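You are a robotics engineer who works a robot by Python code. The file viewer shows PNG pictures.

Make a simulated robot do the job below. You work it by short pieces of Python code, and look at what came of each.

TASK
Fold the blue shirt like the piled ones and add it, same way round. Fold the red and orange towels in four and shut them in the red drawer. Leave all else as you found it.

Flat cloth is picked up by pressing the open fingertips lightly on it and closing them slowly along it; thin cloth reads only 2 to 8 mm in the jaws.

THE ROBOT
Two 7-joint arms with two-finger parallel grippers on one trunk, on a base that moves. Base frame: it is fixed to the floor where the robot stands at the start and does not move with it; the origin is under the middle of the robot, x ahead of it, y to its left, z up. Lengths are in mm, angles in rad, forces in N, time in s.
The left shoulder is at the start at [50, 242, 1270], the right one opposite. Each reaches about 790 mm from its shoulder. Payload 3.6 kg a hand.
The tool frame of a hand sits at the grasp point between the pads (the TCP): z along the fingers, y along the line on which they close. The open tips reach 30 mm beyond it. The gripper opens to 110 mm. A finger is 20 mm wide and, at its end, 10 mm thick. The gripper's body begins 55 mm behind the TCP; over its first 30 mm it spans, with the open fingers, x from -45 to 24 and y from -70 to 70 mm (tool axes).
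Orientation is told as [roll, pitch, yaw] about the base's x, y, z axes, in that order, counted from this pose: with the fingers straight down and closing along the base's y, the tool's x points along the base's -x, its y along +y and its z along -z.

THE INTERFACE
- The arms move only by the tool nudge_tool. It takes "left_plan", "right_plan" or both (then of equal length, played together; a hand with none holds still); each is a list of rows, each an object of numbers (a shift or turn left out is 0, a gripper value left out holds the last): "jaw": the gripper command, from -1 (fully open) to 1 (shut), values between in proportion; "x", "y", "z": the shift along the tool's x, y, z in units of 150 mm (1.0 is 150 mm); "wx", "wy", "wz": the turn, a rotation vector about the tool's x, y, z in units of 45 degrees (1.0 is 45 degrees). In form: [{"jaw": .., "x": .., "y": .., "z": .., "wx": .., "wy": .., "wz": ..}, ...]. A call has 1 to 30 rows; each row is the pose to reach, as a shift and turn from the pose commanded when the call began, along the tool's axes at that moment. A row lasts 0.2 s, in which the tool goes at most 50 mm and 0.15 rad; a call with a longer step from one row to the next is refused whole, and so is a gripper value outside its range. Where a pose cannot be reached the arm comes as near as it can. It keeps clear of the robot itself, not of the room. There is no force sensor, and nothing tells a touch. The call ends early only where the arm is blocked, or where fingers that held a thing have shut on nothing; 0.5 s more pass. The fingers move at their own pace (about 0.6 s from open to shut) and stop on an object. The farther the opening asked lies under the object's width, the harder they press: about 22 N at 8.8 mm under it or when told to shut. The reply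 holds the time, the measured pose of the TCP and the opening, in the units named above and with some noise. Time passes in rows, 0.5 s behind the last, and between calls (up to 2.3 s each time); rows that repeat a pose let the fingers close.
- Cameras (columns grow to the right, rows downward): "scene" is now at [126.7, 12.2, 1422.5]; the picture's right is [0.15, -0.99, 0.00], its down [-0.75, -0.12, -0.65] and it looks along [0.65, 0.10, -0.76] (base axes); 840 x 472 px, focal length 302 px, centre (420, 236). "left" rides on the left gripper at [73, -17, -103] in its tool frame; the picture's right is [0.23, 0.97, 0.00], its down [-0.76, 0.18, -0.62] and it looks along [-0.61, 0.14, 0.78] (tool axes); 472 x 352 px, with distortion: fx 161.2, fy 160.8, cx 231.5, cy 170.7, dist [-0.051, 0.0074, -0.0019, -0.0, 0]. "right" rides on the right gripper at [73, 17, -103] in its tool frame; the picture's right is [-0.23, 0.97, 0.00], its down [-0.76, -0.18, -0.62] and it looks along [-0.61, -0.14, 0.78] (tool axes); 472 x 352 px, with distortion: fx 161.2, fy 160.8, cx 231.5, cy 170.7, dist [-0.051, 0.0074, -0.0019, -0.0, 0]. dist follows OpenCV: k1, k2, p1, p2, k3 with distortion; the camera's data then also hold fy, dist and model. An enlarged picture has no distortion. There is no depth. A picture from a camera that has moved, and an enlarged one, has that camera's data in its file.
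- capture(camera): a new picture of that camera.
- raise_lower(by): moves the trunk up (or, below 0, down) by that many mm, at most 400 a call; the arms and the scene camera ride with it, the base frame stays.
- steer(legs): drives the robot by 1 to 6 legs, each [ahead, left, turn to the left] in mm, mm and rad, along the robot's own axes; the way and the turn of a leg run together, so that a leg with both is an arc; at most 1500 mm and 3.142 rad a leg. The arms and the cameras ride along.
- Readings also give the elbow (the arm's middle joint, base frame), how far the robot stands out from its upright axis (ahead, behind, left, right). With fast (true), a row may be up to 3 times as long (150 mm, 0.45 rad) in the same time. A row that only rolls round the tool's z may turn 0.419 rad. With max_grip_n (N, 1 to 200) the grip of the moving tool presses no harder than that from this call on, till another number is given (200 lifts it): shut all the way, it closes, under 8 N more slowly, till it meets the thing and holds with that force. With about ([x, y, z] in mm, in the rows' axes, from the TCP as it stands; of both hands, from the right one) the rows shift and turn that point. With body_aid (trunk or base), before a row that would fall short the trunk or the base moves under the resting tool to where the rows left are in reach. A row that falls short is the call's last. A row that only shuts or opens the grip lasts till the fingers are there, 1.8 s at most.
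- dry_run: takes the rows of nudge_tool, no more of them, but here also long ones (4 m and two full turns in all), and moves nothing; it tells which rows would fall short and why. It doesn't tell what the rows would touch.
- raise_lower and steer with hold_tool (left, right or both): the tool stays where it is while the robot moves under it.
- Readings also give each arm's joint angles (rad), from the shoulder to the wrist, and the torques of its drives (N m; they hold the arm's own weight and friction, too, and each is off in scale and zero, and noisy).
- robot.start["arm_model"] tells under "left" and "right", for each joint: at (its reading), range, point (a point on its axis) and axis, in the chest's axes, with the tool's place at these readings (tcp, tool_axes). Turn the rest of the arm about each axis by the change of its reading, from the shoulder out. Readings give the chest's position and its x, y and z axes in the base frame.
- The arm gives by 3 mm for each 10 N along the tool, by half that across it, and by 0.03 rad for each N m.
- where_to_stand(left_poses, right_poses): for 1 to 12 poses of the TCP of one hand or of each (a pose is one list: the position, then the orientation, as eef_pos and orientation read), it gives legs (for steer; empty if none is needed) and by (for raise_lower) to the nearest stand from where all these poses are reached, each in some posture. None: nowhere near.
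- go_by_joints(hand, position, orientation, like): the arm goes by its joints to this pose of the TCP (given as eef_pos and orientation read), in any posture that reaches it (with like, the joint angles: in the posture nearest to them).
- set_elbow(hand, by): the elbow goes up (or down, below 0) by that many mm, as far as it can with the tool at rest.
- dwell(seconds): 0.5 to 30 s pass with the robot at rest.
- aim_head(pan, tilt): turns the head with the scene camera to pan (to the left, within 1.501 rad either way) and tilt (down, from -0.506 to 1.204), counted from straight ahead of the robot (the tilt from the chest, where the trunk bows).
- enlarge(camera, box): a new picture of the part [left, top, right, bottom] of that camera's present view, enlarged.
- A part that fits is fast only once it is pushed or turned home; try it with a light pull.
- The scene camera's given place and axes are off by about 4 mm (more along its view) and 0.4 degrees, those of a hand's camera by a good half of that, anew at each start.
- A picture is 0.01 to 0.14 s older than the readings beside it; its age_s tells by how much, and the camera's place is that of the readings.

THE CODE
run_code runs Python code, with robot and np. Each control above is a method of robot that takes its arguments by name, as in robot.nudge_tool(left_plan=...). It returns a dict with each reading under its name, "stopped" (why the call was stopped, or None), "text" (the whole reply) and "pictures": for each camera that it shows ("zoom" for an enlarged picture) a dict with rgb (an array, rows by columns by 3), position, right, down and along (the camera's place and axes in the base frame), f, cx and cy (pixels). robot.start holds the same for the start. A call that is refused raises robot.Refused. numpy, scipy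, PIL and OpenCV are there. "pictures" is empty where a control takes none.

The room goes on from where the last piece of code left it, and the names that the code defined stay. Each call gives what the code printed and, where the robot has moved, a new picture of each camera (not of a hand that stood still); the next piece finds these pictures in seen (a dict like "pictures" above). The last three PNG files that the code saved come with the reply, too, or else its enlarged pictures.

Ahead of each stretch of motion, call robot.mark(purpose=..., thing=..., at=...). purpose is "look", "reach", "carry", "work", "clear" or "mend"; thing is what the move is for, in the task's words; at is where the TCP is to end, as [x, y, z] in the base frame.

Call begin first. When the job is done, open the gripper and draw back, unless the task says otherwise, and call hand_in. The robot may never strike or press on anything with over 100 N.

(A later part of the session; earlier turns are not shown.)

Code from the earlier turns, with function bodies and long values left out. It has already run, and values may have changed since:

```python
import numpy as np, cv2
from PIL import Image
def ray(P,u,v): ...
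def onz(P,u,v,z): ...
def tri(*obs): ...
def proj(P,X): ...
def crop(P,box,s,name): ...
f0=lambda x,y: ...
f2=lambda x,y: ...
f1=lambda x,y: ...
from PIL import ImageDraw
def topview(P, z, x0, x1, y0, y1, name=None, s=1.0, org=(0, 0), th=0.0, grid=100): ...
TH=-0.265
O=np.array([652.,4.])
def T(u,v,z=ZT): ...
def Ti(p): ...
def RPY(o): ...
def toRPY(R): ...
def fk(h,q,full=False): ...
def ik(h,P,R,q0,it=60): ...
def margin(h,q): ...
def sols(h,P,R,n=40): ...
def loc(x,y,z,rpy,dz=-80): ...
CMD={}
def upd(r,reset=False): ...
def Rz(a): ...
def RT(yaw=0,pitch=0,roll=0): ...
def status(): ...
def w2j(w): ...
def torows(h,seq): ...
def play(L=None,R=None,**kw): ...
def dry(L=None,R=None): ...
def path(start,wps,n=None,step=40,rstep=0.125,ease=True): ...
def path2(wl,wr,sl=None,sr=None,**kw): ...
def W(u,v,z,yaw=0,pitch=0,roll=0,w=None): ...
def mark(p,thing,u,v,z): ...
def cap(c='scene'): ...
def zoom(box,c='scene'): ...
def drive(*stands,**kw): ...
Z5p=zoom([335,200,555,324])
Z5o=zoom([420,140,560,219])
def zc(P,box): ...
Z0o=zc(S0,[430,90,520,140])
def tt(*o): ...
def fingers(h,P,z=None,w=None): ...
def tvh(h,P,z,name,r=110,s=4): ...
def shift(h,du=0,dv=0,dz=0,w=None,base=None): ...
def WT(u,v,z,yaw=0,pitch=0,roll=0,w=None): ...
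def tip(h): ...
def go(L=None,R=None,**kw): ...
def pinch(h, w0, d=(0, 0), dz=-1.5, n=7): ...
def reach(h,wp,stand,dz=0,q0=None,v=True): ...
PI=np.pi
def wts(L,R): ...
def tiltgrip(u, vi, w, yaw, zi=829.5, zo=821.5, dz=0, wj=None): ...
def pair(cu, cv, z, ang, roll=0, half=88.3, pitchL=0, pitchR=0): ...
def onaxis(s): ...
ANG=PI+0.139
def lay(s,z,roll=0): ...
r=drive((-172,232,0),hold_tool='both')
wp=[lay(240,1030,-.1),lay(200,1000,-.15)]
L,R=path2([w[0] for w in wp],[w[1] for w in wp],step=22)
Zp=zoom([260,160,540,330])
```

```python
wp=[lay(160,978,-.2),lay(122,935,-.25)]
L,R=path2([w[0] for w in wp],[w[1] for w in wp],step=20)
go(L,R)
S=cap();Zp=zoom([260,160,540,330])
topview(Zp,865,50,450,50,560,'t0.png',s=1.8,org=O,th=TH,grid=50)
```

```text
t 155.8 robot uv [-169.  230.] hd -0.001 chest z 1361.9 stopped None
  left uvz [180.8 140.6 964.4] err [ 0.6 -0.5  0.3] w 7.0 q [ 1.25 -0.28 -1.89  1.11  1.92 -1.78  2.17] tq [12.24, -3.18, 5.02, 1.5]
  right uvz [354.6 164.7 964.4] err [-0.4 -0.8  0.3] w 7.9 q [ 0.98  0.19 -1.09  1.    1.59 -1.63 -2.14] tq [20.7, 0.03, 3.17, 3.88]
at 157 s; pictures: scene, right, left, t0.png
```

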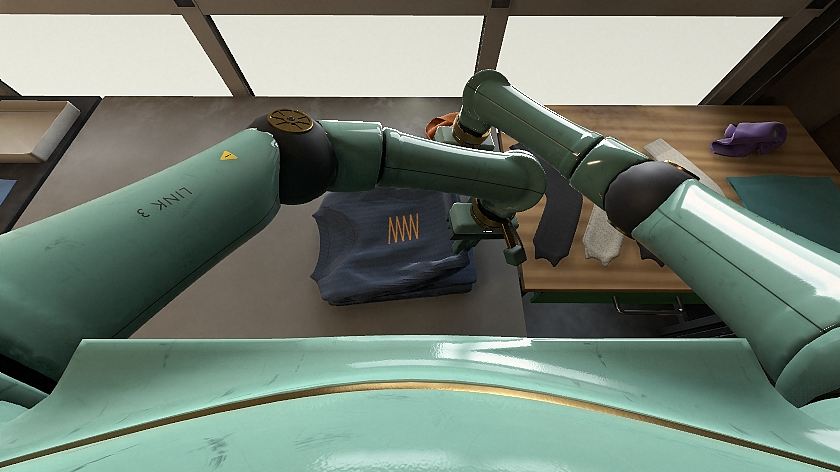

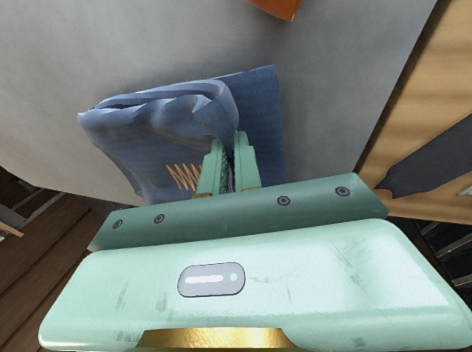

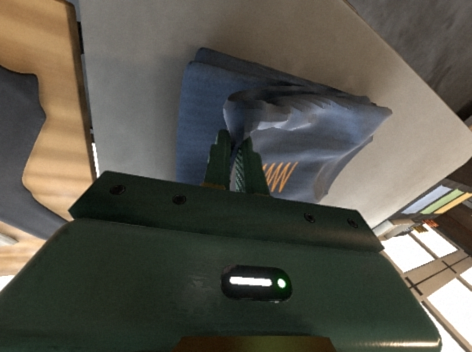

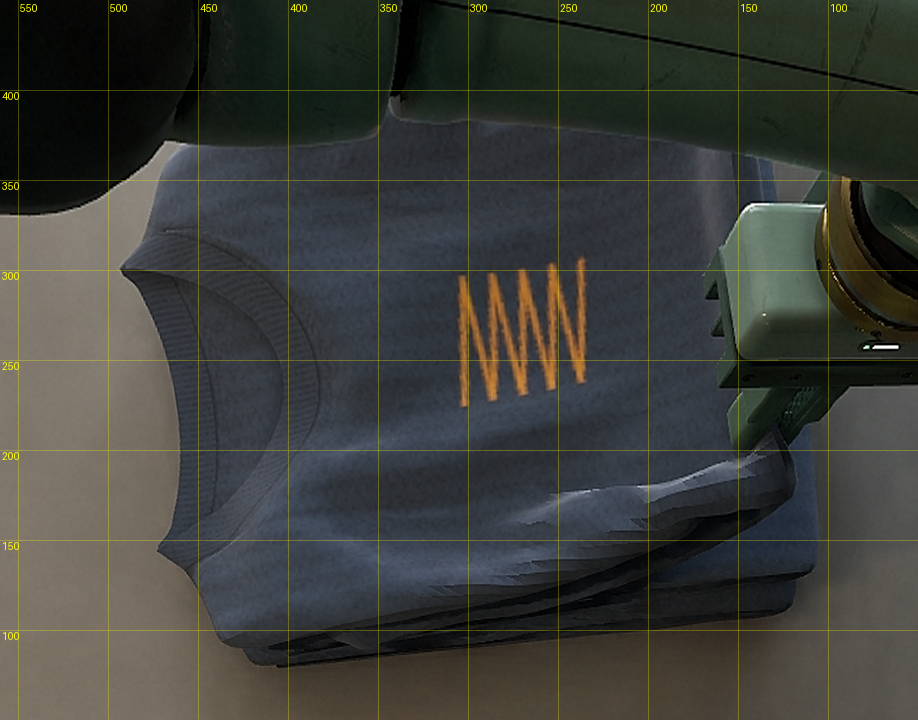

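```python
status()
for ro in (-.4,-.3,-.25):
    wp=[lay(112,905,(ro-.25)/2),lay(107,880,ro)]
    L,R=path2([w[0] for w in wp],[w[1] for w in wp],step=20);print(ro);r=dry(L,R)
    if 'every row' in r['text']: break
RO=ro
go(L,R)
S=cap();Zp=zoom([260,160,540,330])
topview(Zp,870,50,450,50,560,'t0.png',s=1.8,org=O,th=TH,grid=50)
```

```text
t 155.8 robot uv [-169.  230.] hd -0.001 chest z 1361.9 stopped None
  left uvz [180.8 140.6 964.4] err [ 0.6 -0.5  0.3] w 7.0 q [ 1.25 -0.28 -1.89  1.11  1.92 -1.78  2.17] tq [12.24, -3.18, 5.02, 1.5]
  right uvz [354.6 164.7 964.4] err [-0.4 -0.8  0.3] w 7.9 q [ 0.98  0.19 -1.09  1.    1.59 -1.63 -2.14] tq [20.7, 0.03, 3.17, 3.88]
-0.4
dry: left hand would fall short: row 2, 3, 4, 5 (row 2: the arm would meet the other arm; short by 5.0 mm and 0.017 rad; the last pose is in reach with the trunk moved by -200.0 mm; with body_aid the robot looks for a place from which the rows are in reach)
-0.3
dry: left hand would fall short: row 5 (row 5: joint 2 at its end (1 is at the shoulder); short by 5.0 mm and 0.0 rad; the last pose is in reach with the trunk moved by -100.0 mm; with body_aid the robot looks for a place from which the rows are in reach)
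-0.25
dry: every row is in reach
t 159.4 robot uv [-169.  230.] hd -0.001 chest z 1361.9 stopped None
  left uvz [182.1 125.6 909.8] err [-0.2 -0.6  0.7] w 7.3 q [ 1.09 -0.4  -1.92  0.8   1.8  -1.69  1.99] tq [11.36, -4.68, 3.57, 1.48]
  right uvz [356.5 150.2 909.6] err [-0.6 -0.4  0.5] w 7.9 q [ 0.94  0.13 -1.08  0.78  1.51 -1.48 -2.35] tq [20.37, -0.36, 2.43, 3.75]
at 161 s; pictures: scene, right, left, t0.png
```

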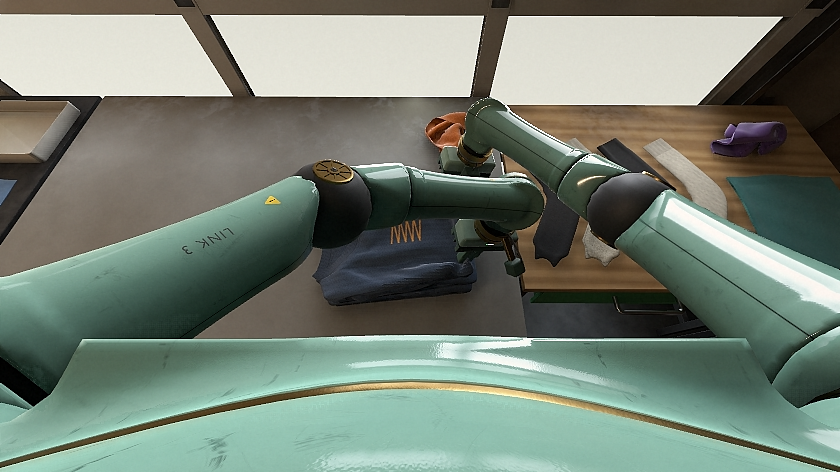

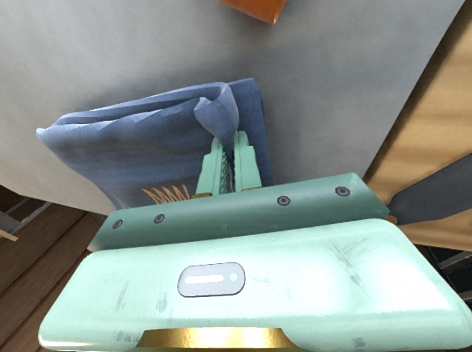

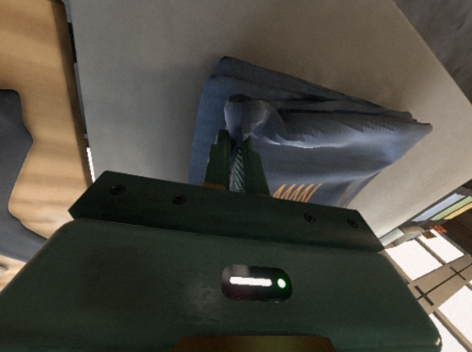

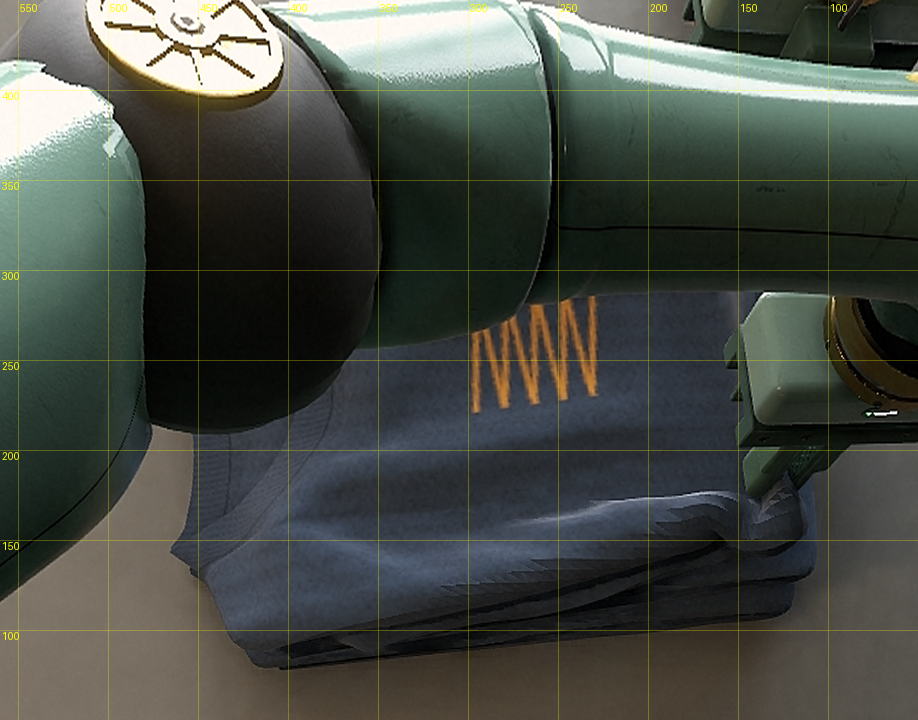

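```python
mark('clear','blue shirt',262,190,965)
def ww(p,w): return [(a,b,w) for a,b,_ in p]
wp=[ww(lay(107,883,-.23),22),ww(lay(107,890,-.18),38),ww(lay(110,910,-.1),44),lay(128,930,-.03),lay(150,938,0)]
go([w[0] for w in wp],[w[1] for w in wp])
a=zoom([90,20,350,215],'left');b=zoom([20,30,320,254],'right')
```

```text
t 163.5 robot uv [-169.  230.] hd -0.001 chest z 1361.9 stopped None
  left uvz [174.8 175.2 968.6] err [-0.4 -0.9  0.6] w 43.6 q [ 1.26  0.02 -1.85  1.52  1.67 -1.52  2.19] tq [12.59, -2.01, 5.74, 2.13]
  right uvz [349.9 200.1 968.5] err [-0.2 -0.4  0.5] w 44.2 q [ 1.05  0.02 -1.2   0.9   1.47 -1.77 -1.92] tq [20.6, -2.66, 2.97, 2.81]
at 164 s; pictures: scene, right, left, 246_zoom.png, 247_zoom.png
```

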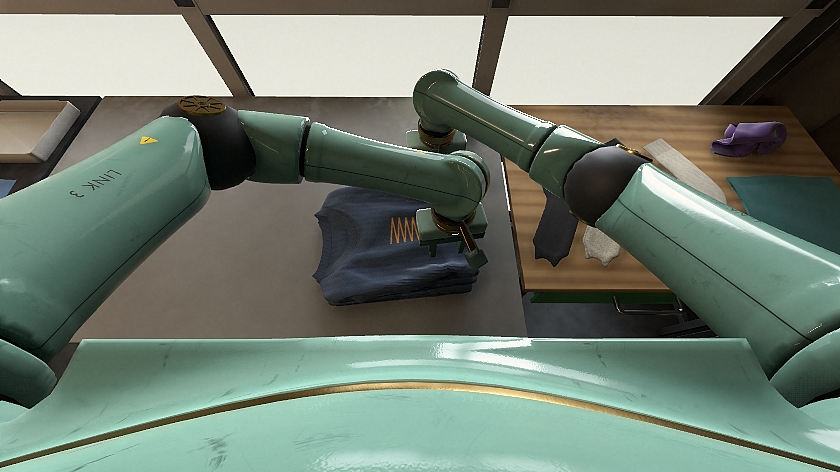

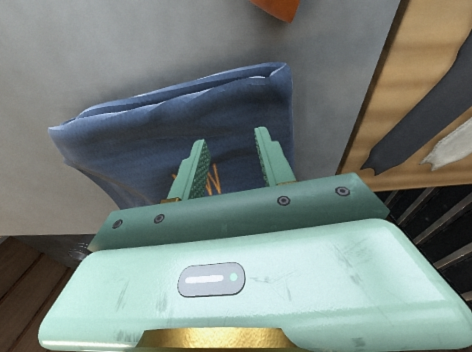

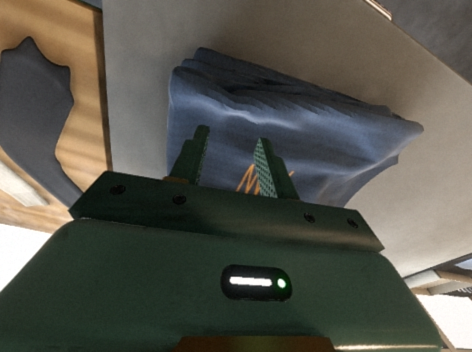

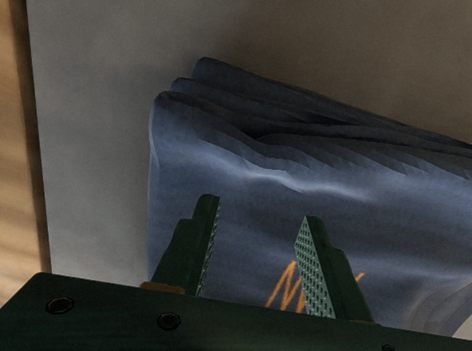

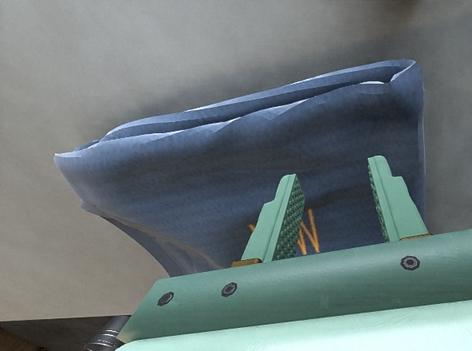

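```python
print('C1',tt((Z5o,360,285),(Z0o,298,274)))
print('C1b',tt((Z5o,423,247),(Z0o,428,260)))
print('C2',tt((Z5o,412,420),(Z0o,310,466)), tt((Z5o,423,409),(Z0o,343,460)))
print('C3',tt((Z5o,432,212),(Z0o,512,254)))
print('F',tt((Z5o,467,147),(Z0o,606,185)))
print('top',tt((Z5o,392,182),(Z0o,455,190)))
print('left',tt((Z5o,207,200),(Z0o,228,195)))
print('near loop',tt((Z5o,342,283),(Z0o,283,270)))
Zo=zoom([400,90,500,146])
```

```text
C1 (array([486.6, 150.1, 878.1]), [0.7, 0.7])
C1b (array([529. , 110.7, 871.4]), [0.2, 0.2])
C2 (array([439.6, 123.4, 829.3]), [1.2, 1.2]) (array([453.7, 114.8, 825.4]), [0.4, 0.4])
C3 (array([595. ,  91.5, 846.9]), [0.9, 0.9])
F (array([639.5,  66.8, 860.5]), [0.6, 0.6])
top (array([589.7, 118. , 870.5]), [0.3, 0.3])
left (array([604.3, 216.2, 844.8]), [3.6, 3.6])
near loop (array([492.4, 157.9, 875.1]), [0.6, 0.6])
at 164 s; pictures: 249_zoom.png
```

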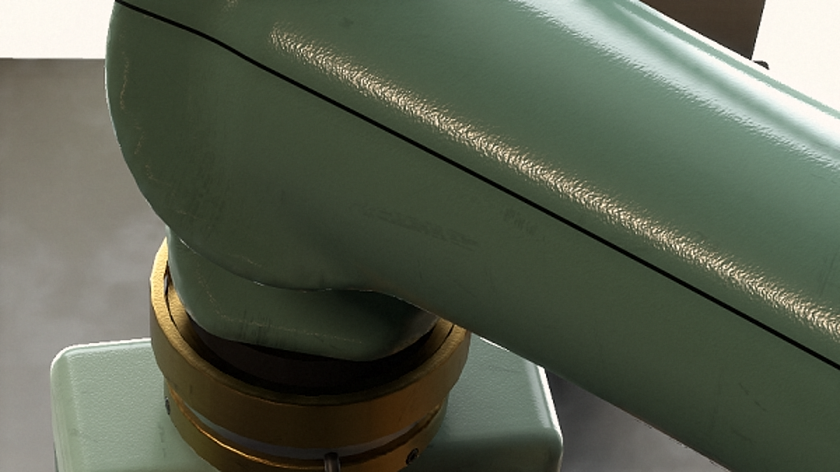

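```python
mark('reach','orange towel',415,30,990)
L,R=path2([WT(160,330,965,-.3),WT(140,560,975,-.8)],[WT(385,110,960,PI,-.3),WT(430,30,965,PI,-.6)])
go(L,R)
S=cap();Zp=zoom([280,150,520,320]);Zo=zoom([400,95,510,160])
topview(Zp,875,50,450,50,560,'t0.png',s=1.8,org=O,th=TH,grid=50)
Image.fromarray(Zp['rgb']).save('t1.png');Image.fromarray(Zo['rgb']).save('t2.png')
```

```text
t 166.7 robot uv [-169.  230.] hd -0.001 chest z 1362.2 stopped None
  left uvz [ 139.6  559.9 1005.2] err [-0.4 -0.1  0.2] w 43.6 q [ 1.35  1.27 -1.89  2.17  1.54 -1.36  0.57] tq [8.01, 2.83, 4.93, 2.4]
  right uvz [412.6  29.3 990.4] err [-0.4 -0.7  0.6] w 44.2 q [ 0.93  0.57 -1.21  1.43  0.89 -1.25 -1.86] tq [17.85, 1.87, 4.52, 2.55]
at 167 s; pictures: scene, right, left, t0.png, t1.png, t2.png
```

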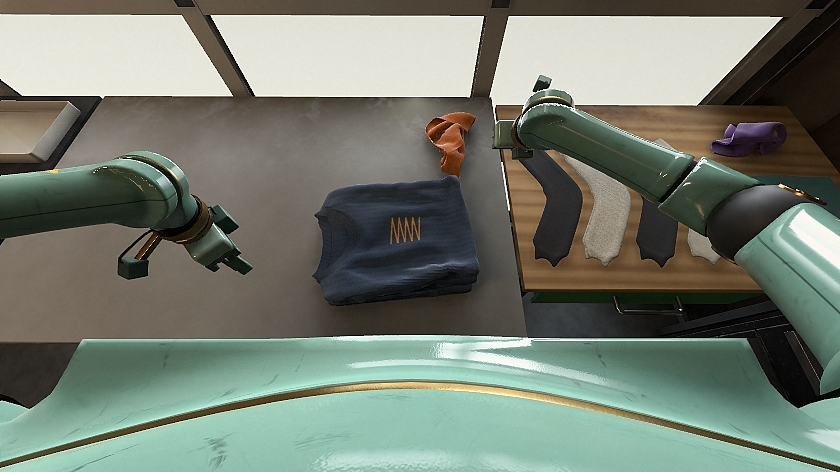

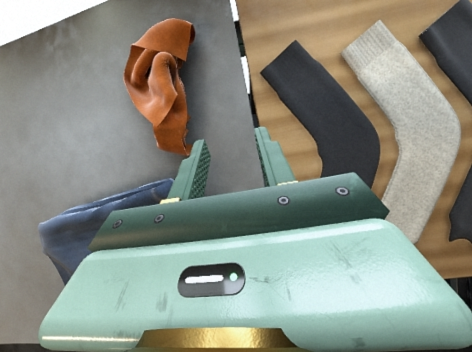

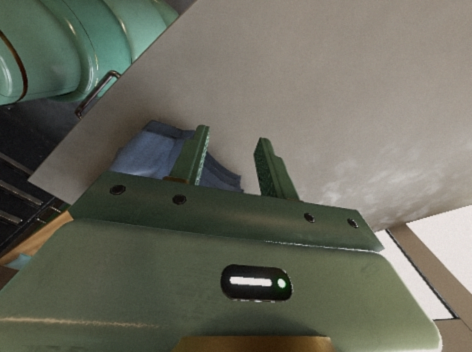

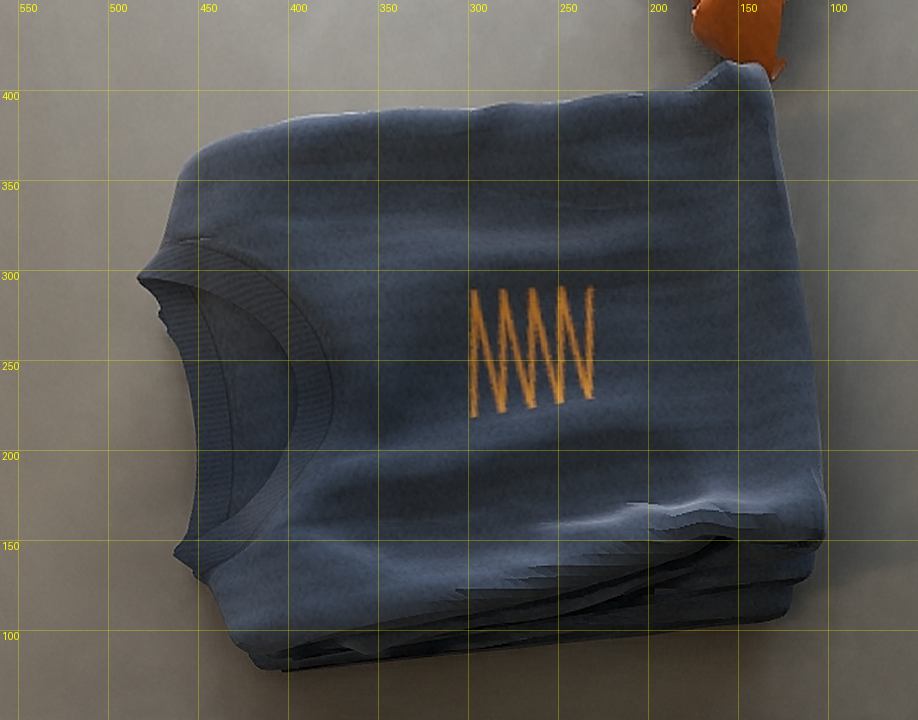

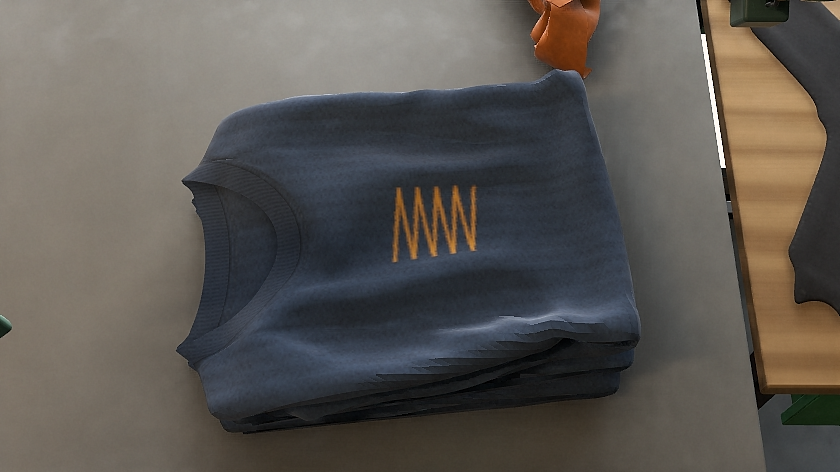

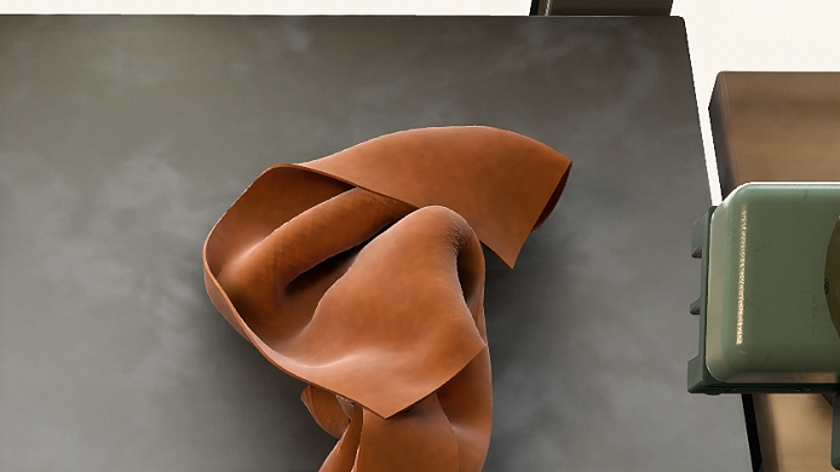

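```python
HR=seen['right'];Zh=zoom([70,5,270,165],'right')
Zo2=zoom([400,105,520,185])
```

```text
at 167 s; pictures: 256_zoom.png, 257_zoom.png
```

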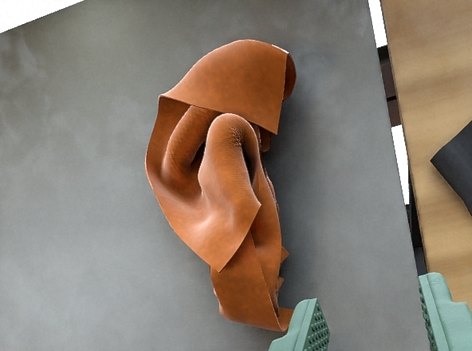

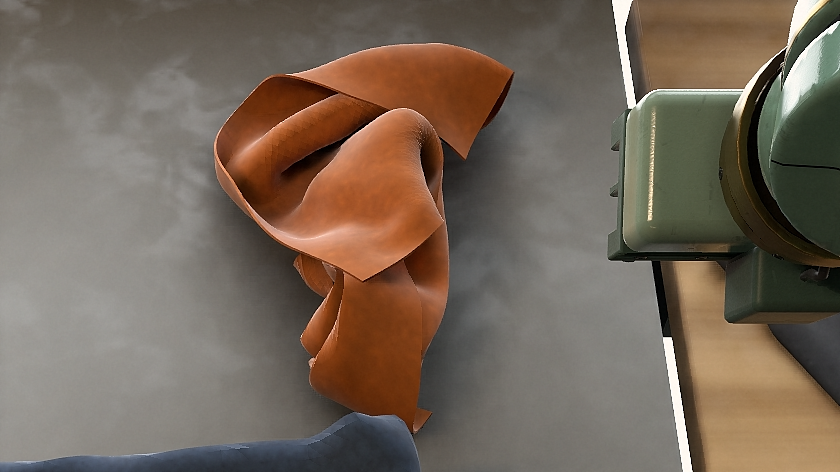

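```python
def curve3(Pa,A,Pb,B):
    B=np.array(B,float);t=np.linspace(0,len(B)-1,200);Bs=np.stack([np.interp(t,np.arange(len(B)),B[:,k]) for k in(0,1)],1);out=[]
    for a in A:
        best=min((tri((Pa,*a),(Pb,*b)) for b in Bs),key=lambda r:r[1][0]);out.append((Ti(best[0]).round().tolist(),best[1][0]))
    return out
print('C1',tt((Zo2,361,281),(Zh,219,271),(Z5o,360,285)),'C1b',tt((Zo2,444,221),(Zh,260,206)),'C3',tt((Zo2,466,158),(Zh,277,135)))
print('roof edge',curve3(Zo2,[(408,268),(420,300),(423,350),(418,410)],Zh,[(247,230),(252,240),(263,270),(275,305),(281,332)]))
print('rim',curve3(Zo2,[(330,262),(290,248),(250,215),(218,170)],Zh,[(219,271),(195,252),(172,230),(155,198),(146,160),(155,125)]))
print('roof left',curve3(Zo2,[(343,285),(335,330),(315,360)],Zh,[(208,262),(213,285),(222,315)]))
print('shirt logo height',tt((Zp,393,262),(Z5p,378,238)) if False else '')
```

```text
C1 (array([490.4, 150.3, 876.8]), [0.6, 1.3, 1.3]) C1b (array([532.7, 110. , 871. ]), [0.8, 0.8]) C3 (array([593.3,  92.2, 850.9]), [0.3, 0.3])
roof edge [([512.0, 126.0, 861.0], 0.0), ([491.0, 122.0, 863.0], 0.0), ([467.0, 122.0, 857.0], 0.1), ([440.0, 124.0, 847.0], 0.0)]
rim [([504.0, 164.0, 873.0], 0.1), ([522.0, 181.0, 864.0], 0.0), ([549.0, 200.0, 857.0], 0.1), ([590.0, 214.0, 845.0], 0.0)]
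roof left [([488.0, 159.0, 876.0], 0.0), ([469.0, 163.0, 868.0], 0.0), ([464.0, 171.0, 853.0], 0.0)]
shirt logo height
at 167 s; pictures: none, as the robot has not moved
```

```python
def RD(d,x):
    d=np.array(d,float);d/=np.linalg.norm(d);x=np.array(x,float);x-=d*(x@d);x/=np.linalg.norm(x)
    return Rz(TH)@np.stack([x,np.cross(d,x),d],1)
def WR(p,R,w=None): return (T(*p)-30*R[:,2],R,w)   # pose by fingertip centre
def tf(vec): return Rz(-TH)@vec
pp=np.radians(27);dG=np.array([.6*np.cos(pp),.8*np.cos(pp),-np.sin(pp)]);RG=RD(dG,(.8,-.6,0));yG=tf(RG[:,1]);print(yG)
mark('reach','orange towel',505,137,895)
r=robot.raise_lower(by=-170,hold_tool='both');upd(r,True);status()
wG=36
edge=np.array([505,136,868.])
pre=edge-dG*30-yG*wG/2
fin=np.array([517,152,865.])-yG*wG/2
R=path(CMD['right'],[WR(pre-dG*35+[0,0,15],RG,wG),WR(pre,RG)])
dry(None,R+[WR(fin,RG)])
go(None,R)
Zh=zoom([130,40,330,190],'right')
```

```text
[-0.2723943  -0.3631924  -0.89100652]
t 169.7 robot uv [-169.  230.] hd -0.001 chest z 1192.6 stopped None
  left uvz [ 139.6  559.9 1005.5] err [0. 0. 0.] w 43.6 q [ 1.87  1.5  -1.7   2.48  2.21 -1.91  0.79] tq [4.84, -1.46, 4.74, -0.29]
  right uvz [413.6  29.7 991.3] err [0. 0. 0.] w 44.2 q [ 1.24  0.71 -1.08  1.85  1.32 -1.8  -1.61] tq [16.84, 1.76, 4.57, 1.57]
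dry: every row is in reach
t 172.7 robot uv [-169.  230.] hd -0.001 chest z 1192.8 stopped None
  left uvz [ 139.7  559.8 1005.1] err [ 0.  -0.1 -0.4] w 43.6 q [ 1.87  1.5  -1.7   2.48  2.21 -1.91  0.78] tq [5.03, -0.95, 4.69, -0.16]
  right uvz [477.3 100.  910.1] err [-0.6  0.2 -1.2] w 36.3 q [ 0.87  0.49 -0.71  1.31  1.67 -0.85 -2.11] tq [18.69, 3.68, 3.51, 4.51]
at 173 s; pictures: scene, right, 262_zoom.png
```

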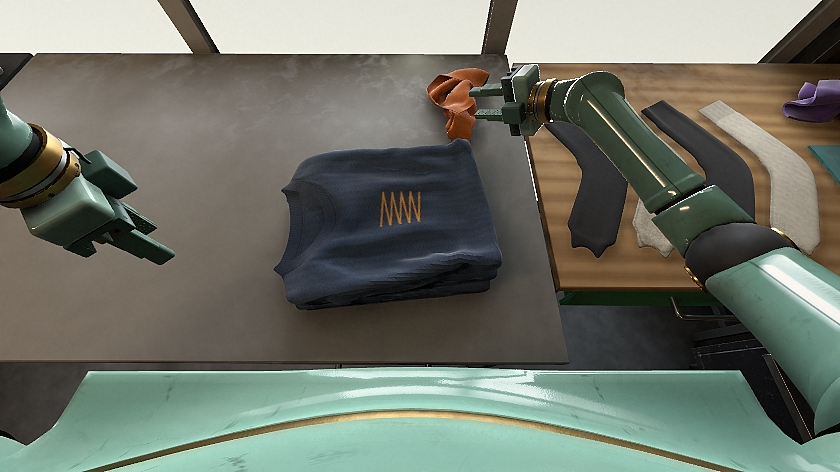

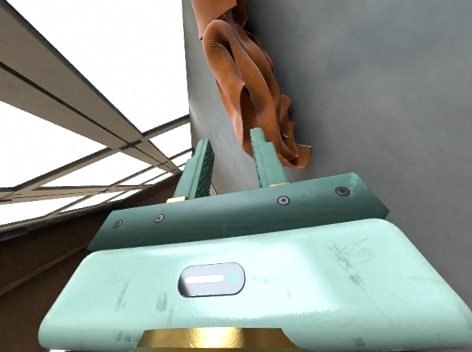

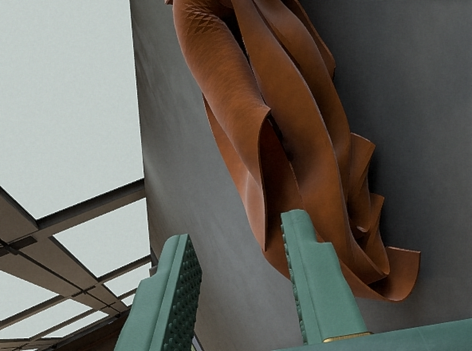

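```python
Zs=zoom([420,70,520,145]);Zh=zoom([190,60,310,180],'right')
def overlay(P,pts,name,lines=(),s=1):
    im=Image.fromarray(P['rgb']);im=im.resize((im.width*s,im.height*s),Image.BICUBIC);d=ImageDraw.Draw(im)
    for k,p in pts.items():
        x,y=proj(P,T(*p))[0]*s;d.ellipse([x-3,y-3,x+3,y+3],outline=(0,255,255));d.text((x+4,y-4),str(k),fill=(0,255,255))
    for ln in lines:
        q=[tuple(proj(P,T(*p))[0]*s) for p in ln];d.line(q,fill=(255,255,0))
    im.save(name)
pts={'C1':(490.4,150.3,876.8),'C1b':(532.7,110,871),'r1':(512,126,861),'r2':(491,122,863),'r3':(467,122,857)}
xG=np.array([.8,-.6,0])
def pad(p): p=np.array(p,float);return [p+10*xG,p-10*xG]
lines=[pad(edge-dG*30),pad(edge),pad((517,152,865))]
overlay(Zh,pts,'t0.png',lines,2);overlay(Zs,pts,'t1.png',lines)
```

```text
at 173 s; pictures: t0.png, t1.png
```

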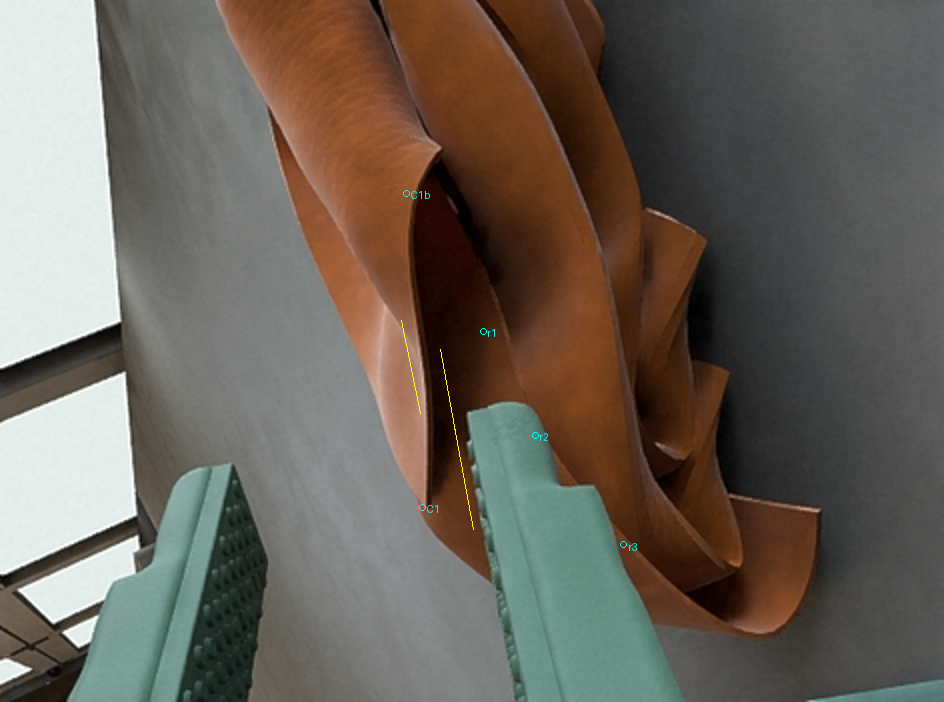

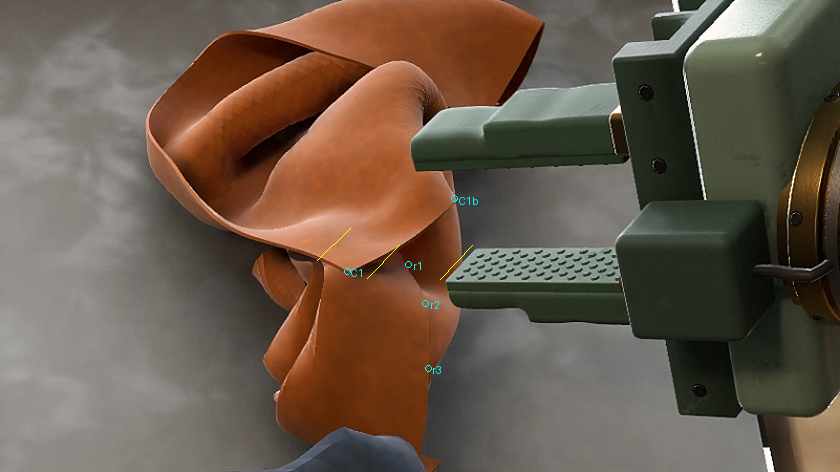

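```python
off=xG*4
R=[WR(edge-dG*14+off-yG*wG/2,RG),WR(edge+off+[0,0,-1]-yG*wG/2,RG),WR(np.array([511,144,865.])+off-yG*wG/2,RG),WR(np.array([518,153,864.])+off-yG*wG/2,RG)]
go(None,R)
Zs=zoom([420,70,520,145]);Zh=zoom([170,60,310,180],'right')
```

```text
t 174.5 robot uv [-169.  230.] hd -0.001 chest z 1192.7 stopped None
  left uvz [ 139.5  559.9 1005. ] err [-0.1 -0.  -0.5] w 43.6 q [ 1.87  1.5  -1.7   2.47  2.21 -1.91  0.78] tq [5.23, -0.14, 5.18, -0.12]
  right uvz [509.5 135.3 892.5] err [-0.6 -0.5 -1.2] w 36.3 q [ 0.94  0.33 -0.71  1.06  1.68 -0.83 -2.25] tq [20.77, 0.87, 2.88, 4.38]
at 175 s; pictures: scene, right, 268_zoom.png, 269_zoom.png
```

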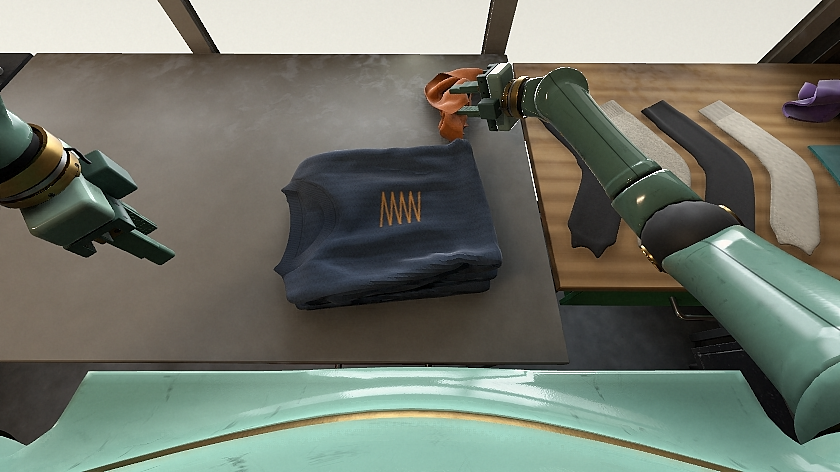

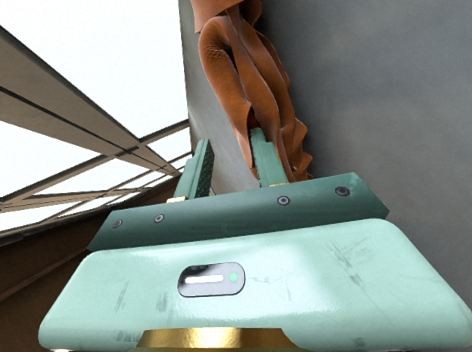

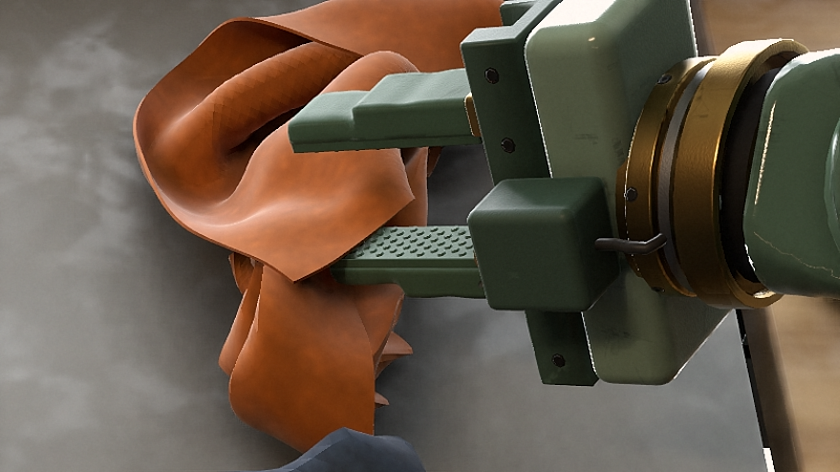

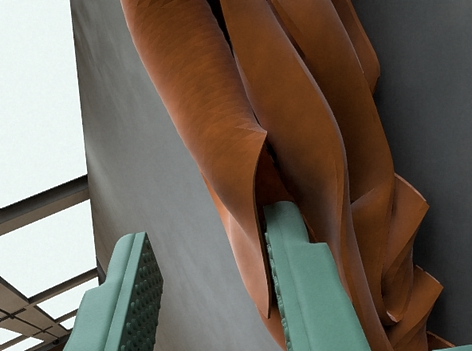

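```python
mark('work','orange towel',512,140,882)
pl=np.array([524,161,862.])+off
R=[WR(pl-yG*wG/2,RG,wG)]+[WR(pl-yG*max(w,2)/2,RG,w) for w in(26,16,0,0)]
go(None,R)
Zs=zoom([420,70,520,145]);Zh=zoom([170,60,310,180],'right')
```

```text
t 175.7 robot uv [-169.  230.] hd -0.001 chest z 1192.7 stopped None
  left uvz [ 139.5  559.9 1005.1] err [-0.1 -0.  -0.4] w 43.6 q [ 1.87  1.5  -1.7   2.47  2.21 -1.91  0.78] tq [5.18, -1.0, 5.09, 0.08]
  right uvz [511.1 136.6 874.3] err [-0.4 -1.  -2.2] w 2.0 q [ 0.93  0.29 -0.69  0.98  1.71 -0.82 -2.34] tq [20.08, 1.46, 2.31, 4.97]
at 176 s; pictures: scene, right, 273_zoom.png, 274_zoom.png
```

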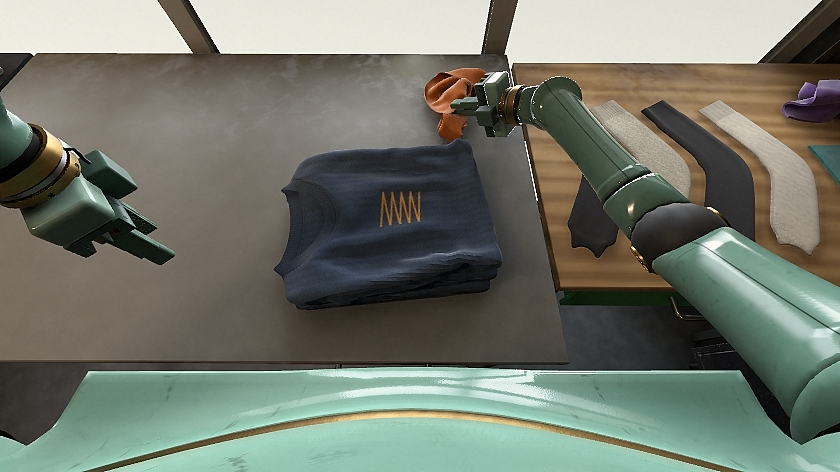

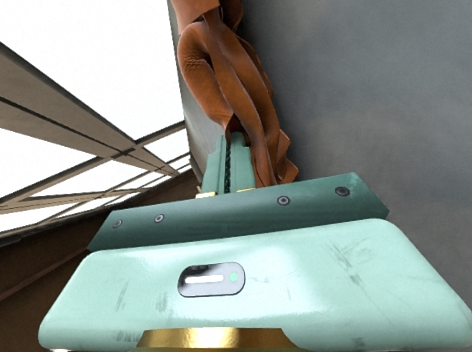

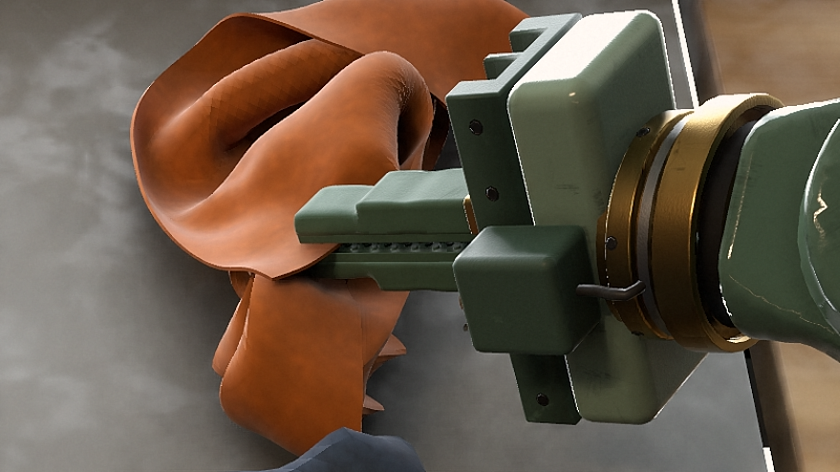

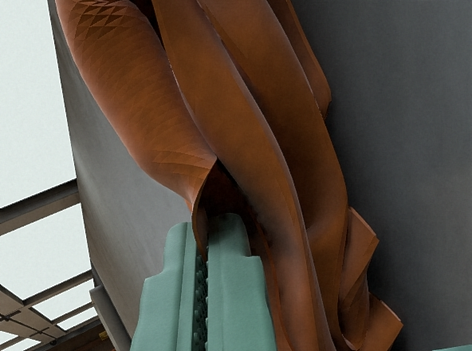

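```python
mark('carry','orange towel',500,150,1340)
p2=np.radians(40);R2=RD((.6*np.cos(p2),.8*np.cos(p2),-np.sin(p2)),(.8,-.6,0))
R=path(CMD['right'],[WR((527,160,910),RG),WR((520,165,1030),R2)],step=34)
go(None,R)
r=robot.raise_lower(by=310);upd(r,True);status();print(tip('right'))
```

```text
t 177.7 robot uv [-169.  230.] hd -0.001 chest z 1192.7 stopped None
  left uvz [ 139.6  559.9 1004.9] err [ 0.   0.  -0.6] w 43.6 q [ 1.87  1.5  -1.7   2.47  2.21 -1.91  0.78] tq [5.67, -0.32, 5.39, 0.41]
  right uvz [ 504.6  145.9 1048. ] err [-1.6 -0.8 -1.3] w 2.0 q [ 1.29  0.41 -0.87  1.28  1.62 -1.27 -1.52] tq [21.32, 1.46, 3.86, 3.37]
t 183.2 robot uv [-169.  230.] hd -0.001 chest z 1483.3 stopped the arm was blocked; the commanded pose is now the measured one
  left uvz [ 142.   560.1 1295.8] err [0. 0. 0.] w 43.6 q [ 1.28  1.36 -1.24  2.3   2.22 -2.01  0.79] tq [6.96, 3.64, 5.43, 0.13]
  right uvz [ 505.9  146.9 1340.1] err [0. 0. 0.] w 2.0 q [ 1.2   0.21 -0.68  0.91  1.57 -1.33 -1.76] tq [23.27, -0.15, 2.96, 4.29]
[ 519.84841713  165.25158432 1320.89316859]
at 184 s; pictures: scene, right, left
```

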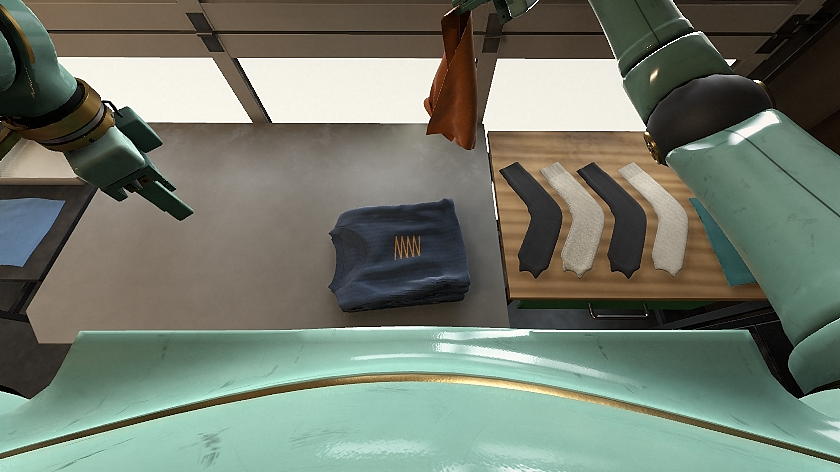

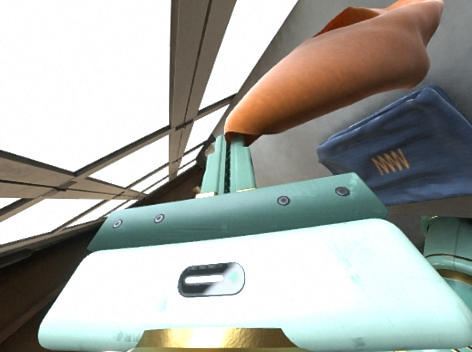

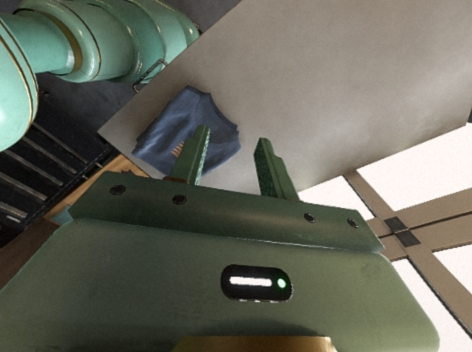

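```python
print(r['text'])
a=zoom([60,0,240,134],'left');b=zoom([380,0,540,160])
```

```text
t: 183.2
left_eef_pos: [935.7, 507.4, 1295.8]
left_orientation: [-0.002, -0.005, -1.063]
left_gripper_width: 43.6
left_joint angles: [1.281, 1.365, -1.236, 2.297, 2.222, -2.009, 0.787]
left_joint torques: [6.96, 3.64, 5.43, 0.13, -0.23, -0.12, -0.13]
left_elbow: [800.2, 764.2, 1465.9]
right_eef_pos: [1178.7, 13.3, 1340.1]
right_orientation: [-0.876, 0.002, 2.227]
right_gripper_width: 2.0
right_joint angles: [1.204, 0.209, -0.684, 0.913, 1.567, -1.33, -1.758]
right_joint torques: [23.27, -0.15, 2.96, 4.29, 0.58, 1.16, -0.18]
right_elbow: [782.0, -91.0, 1391.8]
trunk travel left (down, up): [-596.0, 167.0]
robot x, y, heading: [549.4, 269.8, -0.266]
stands out: [700.0, 320.0, 610.0, 360.0]
chest position: [553.0, 269.8, 1483.3]
chest axes: [[0.9652, -0.2614, -0.008], [0.2614, 0.9652, 0.0], [0.0077, -0.002, 1.0]]
head pan, tilt: [0.0, 1.098]
stopped: the arm was blocked; the commanded pose is now the measured one
at 185 s; pictures: 280_zoom.png, 281_zoom.png
```

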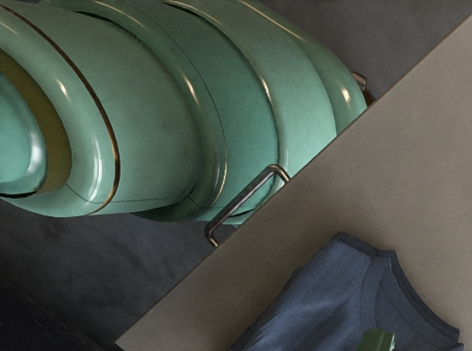

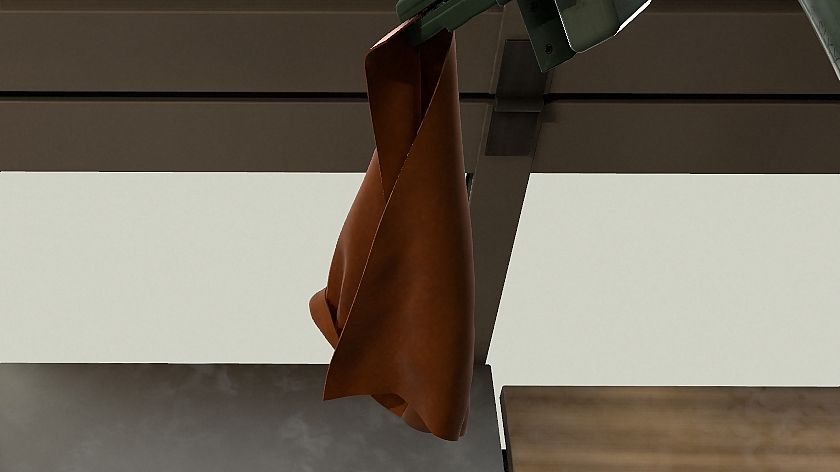

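```python
mark('carry','orange towel',250,790,1320)
r=drive((-215,850,0))
def RL(az,el,side=1):
    # fingers toward azimuth az (0=+u, + to the left), el below horizontal; camera on top (side=1) or below (-1)
    d=np.array([np.cos(az)*np.cos(el),np.sin(az)*np.cos(el),-np.sin(el)]);return RD(d,(0,0,side))
def RS(az,el,side):
    # camera to the right (side=1) or left (-1) of the fingers' direction
    d=np.array([np.cos(az)*np.cos(el),np.sin(az)*np.cos(el),-np.sin(el)]);return RD(d,side*np.array([np.sin(az),-np.cos(az),0]))
RRh=RS(1.2,0.95,1)
wr=[WR((260,800,1310),RRh)]
wl=[WR((130,1040,1130),RS(-0.9,0.7,-1),50)]
L,R=path2(wl,wr);go(L,R)
b=zoom([320,60,540,280])
```

```text
legs [[-46.68, 620.33, 0.0]]
t 189.8 robot uv [-216.  843.] hd -0.005 chest z 1483.0 stopped None
  left uvz [  95.8 1169.3 1295.9] err [0. 0. 0.] w 43.6 q [ 1.28  1.36 -1.24  2.3   2.22 -2.01  0.79] tq [7.19, 3.16, 5.67, 0.17]
  right uvz [ 458.6  755.1 1339.9] err [0. 0. 0.] w 2.0 q [ 1.21  0.21 -0.68  0.92  1.57 -1.33 -1.76] tq [24.23, 0.31, 2.81, 4.21]
t 194.4 robot uv [-216.  843.] hd -0.005 chest z 1483.0 stopped None
  left uvz [ 115.7 1057.2 1149.6] err [ 0.  -0.8  0.3] w 50.6 q [ 0.72  1.34 -1.47  2.24  0.63 -0.35 -1.03] tq [4.91, 7.14, 4.95, 3.57]
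  right uvz [ 254.   783.4 1334.4] err [ 0.3 -0.4 -0. ] w 2.0 q [ 1.09  0.51 -0.9   1.82  1.82 -1.72 -1.16] tq [18.92, 1.6, 4.81, 2.11]
at 195 s; pictures: scene, right, left, 285_zoom.png
```

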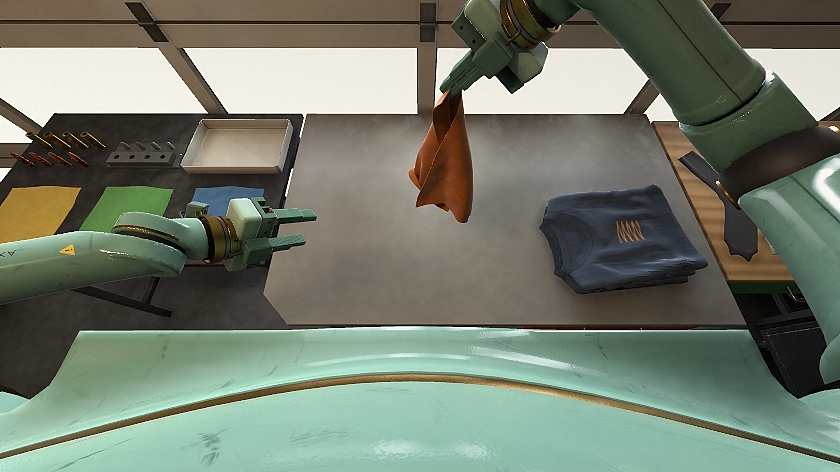

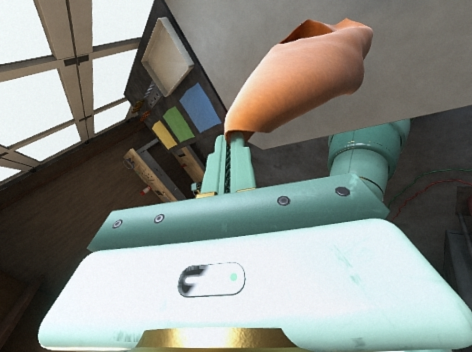

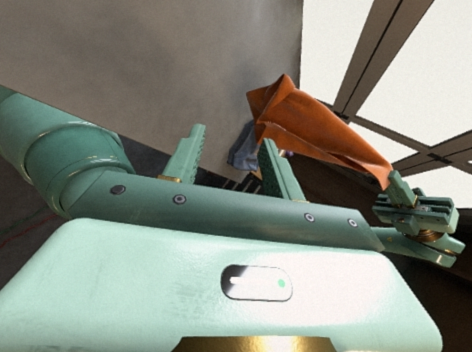

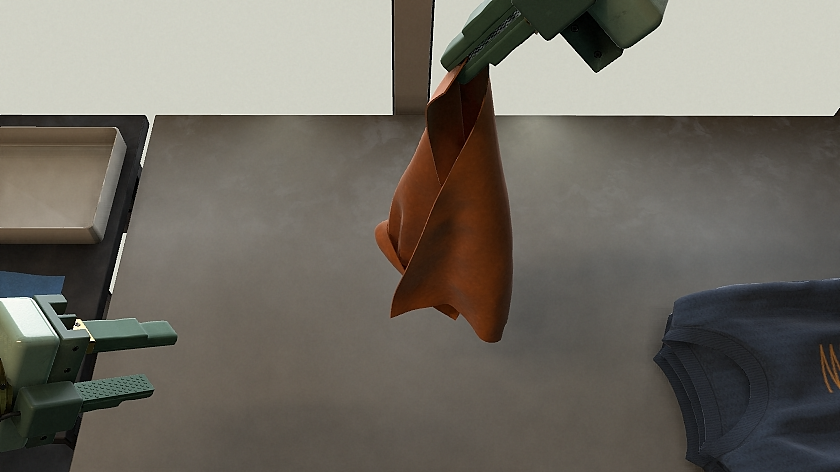

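```python
Zs=zoom([370,80,520,235]);Zl=zoom([230,60,410,210],'left');Zr=zoom([215,5,395,150],'right')
```

```text
at 197 s; pictures: 287_zoom.png, 288_zoom.png, 289_zoom.png
```

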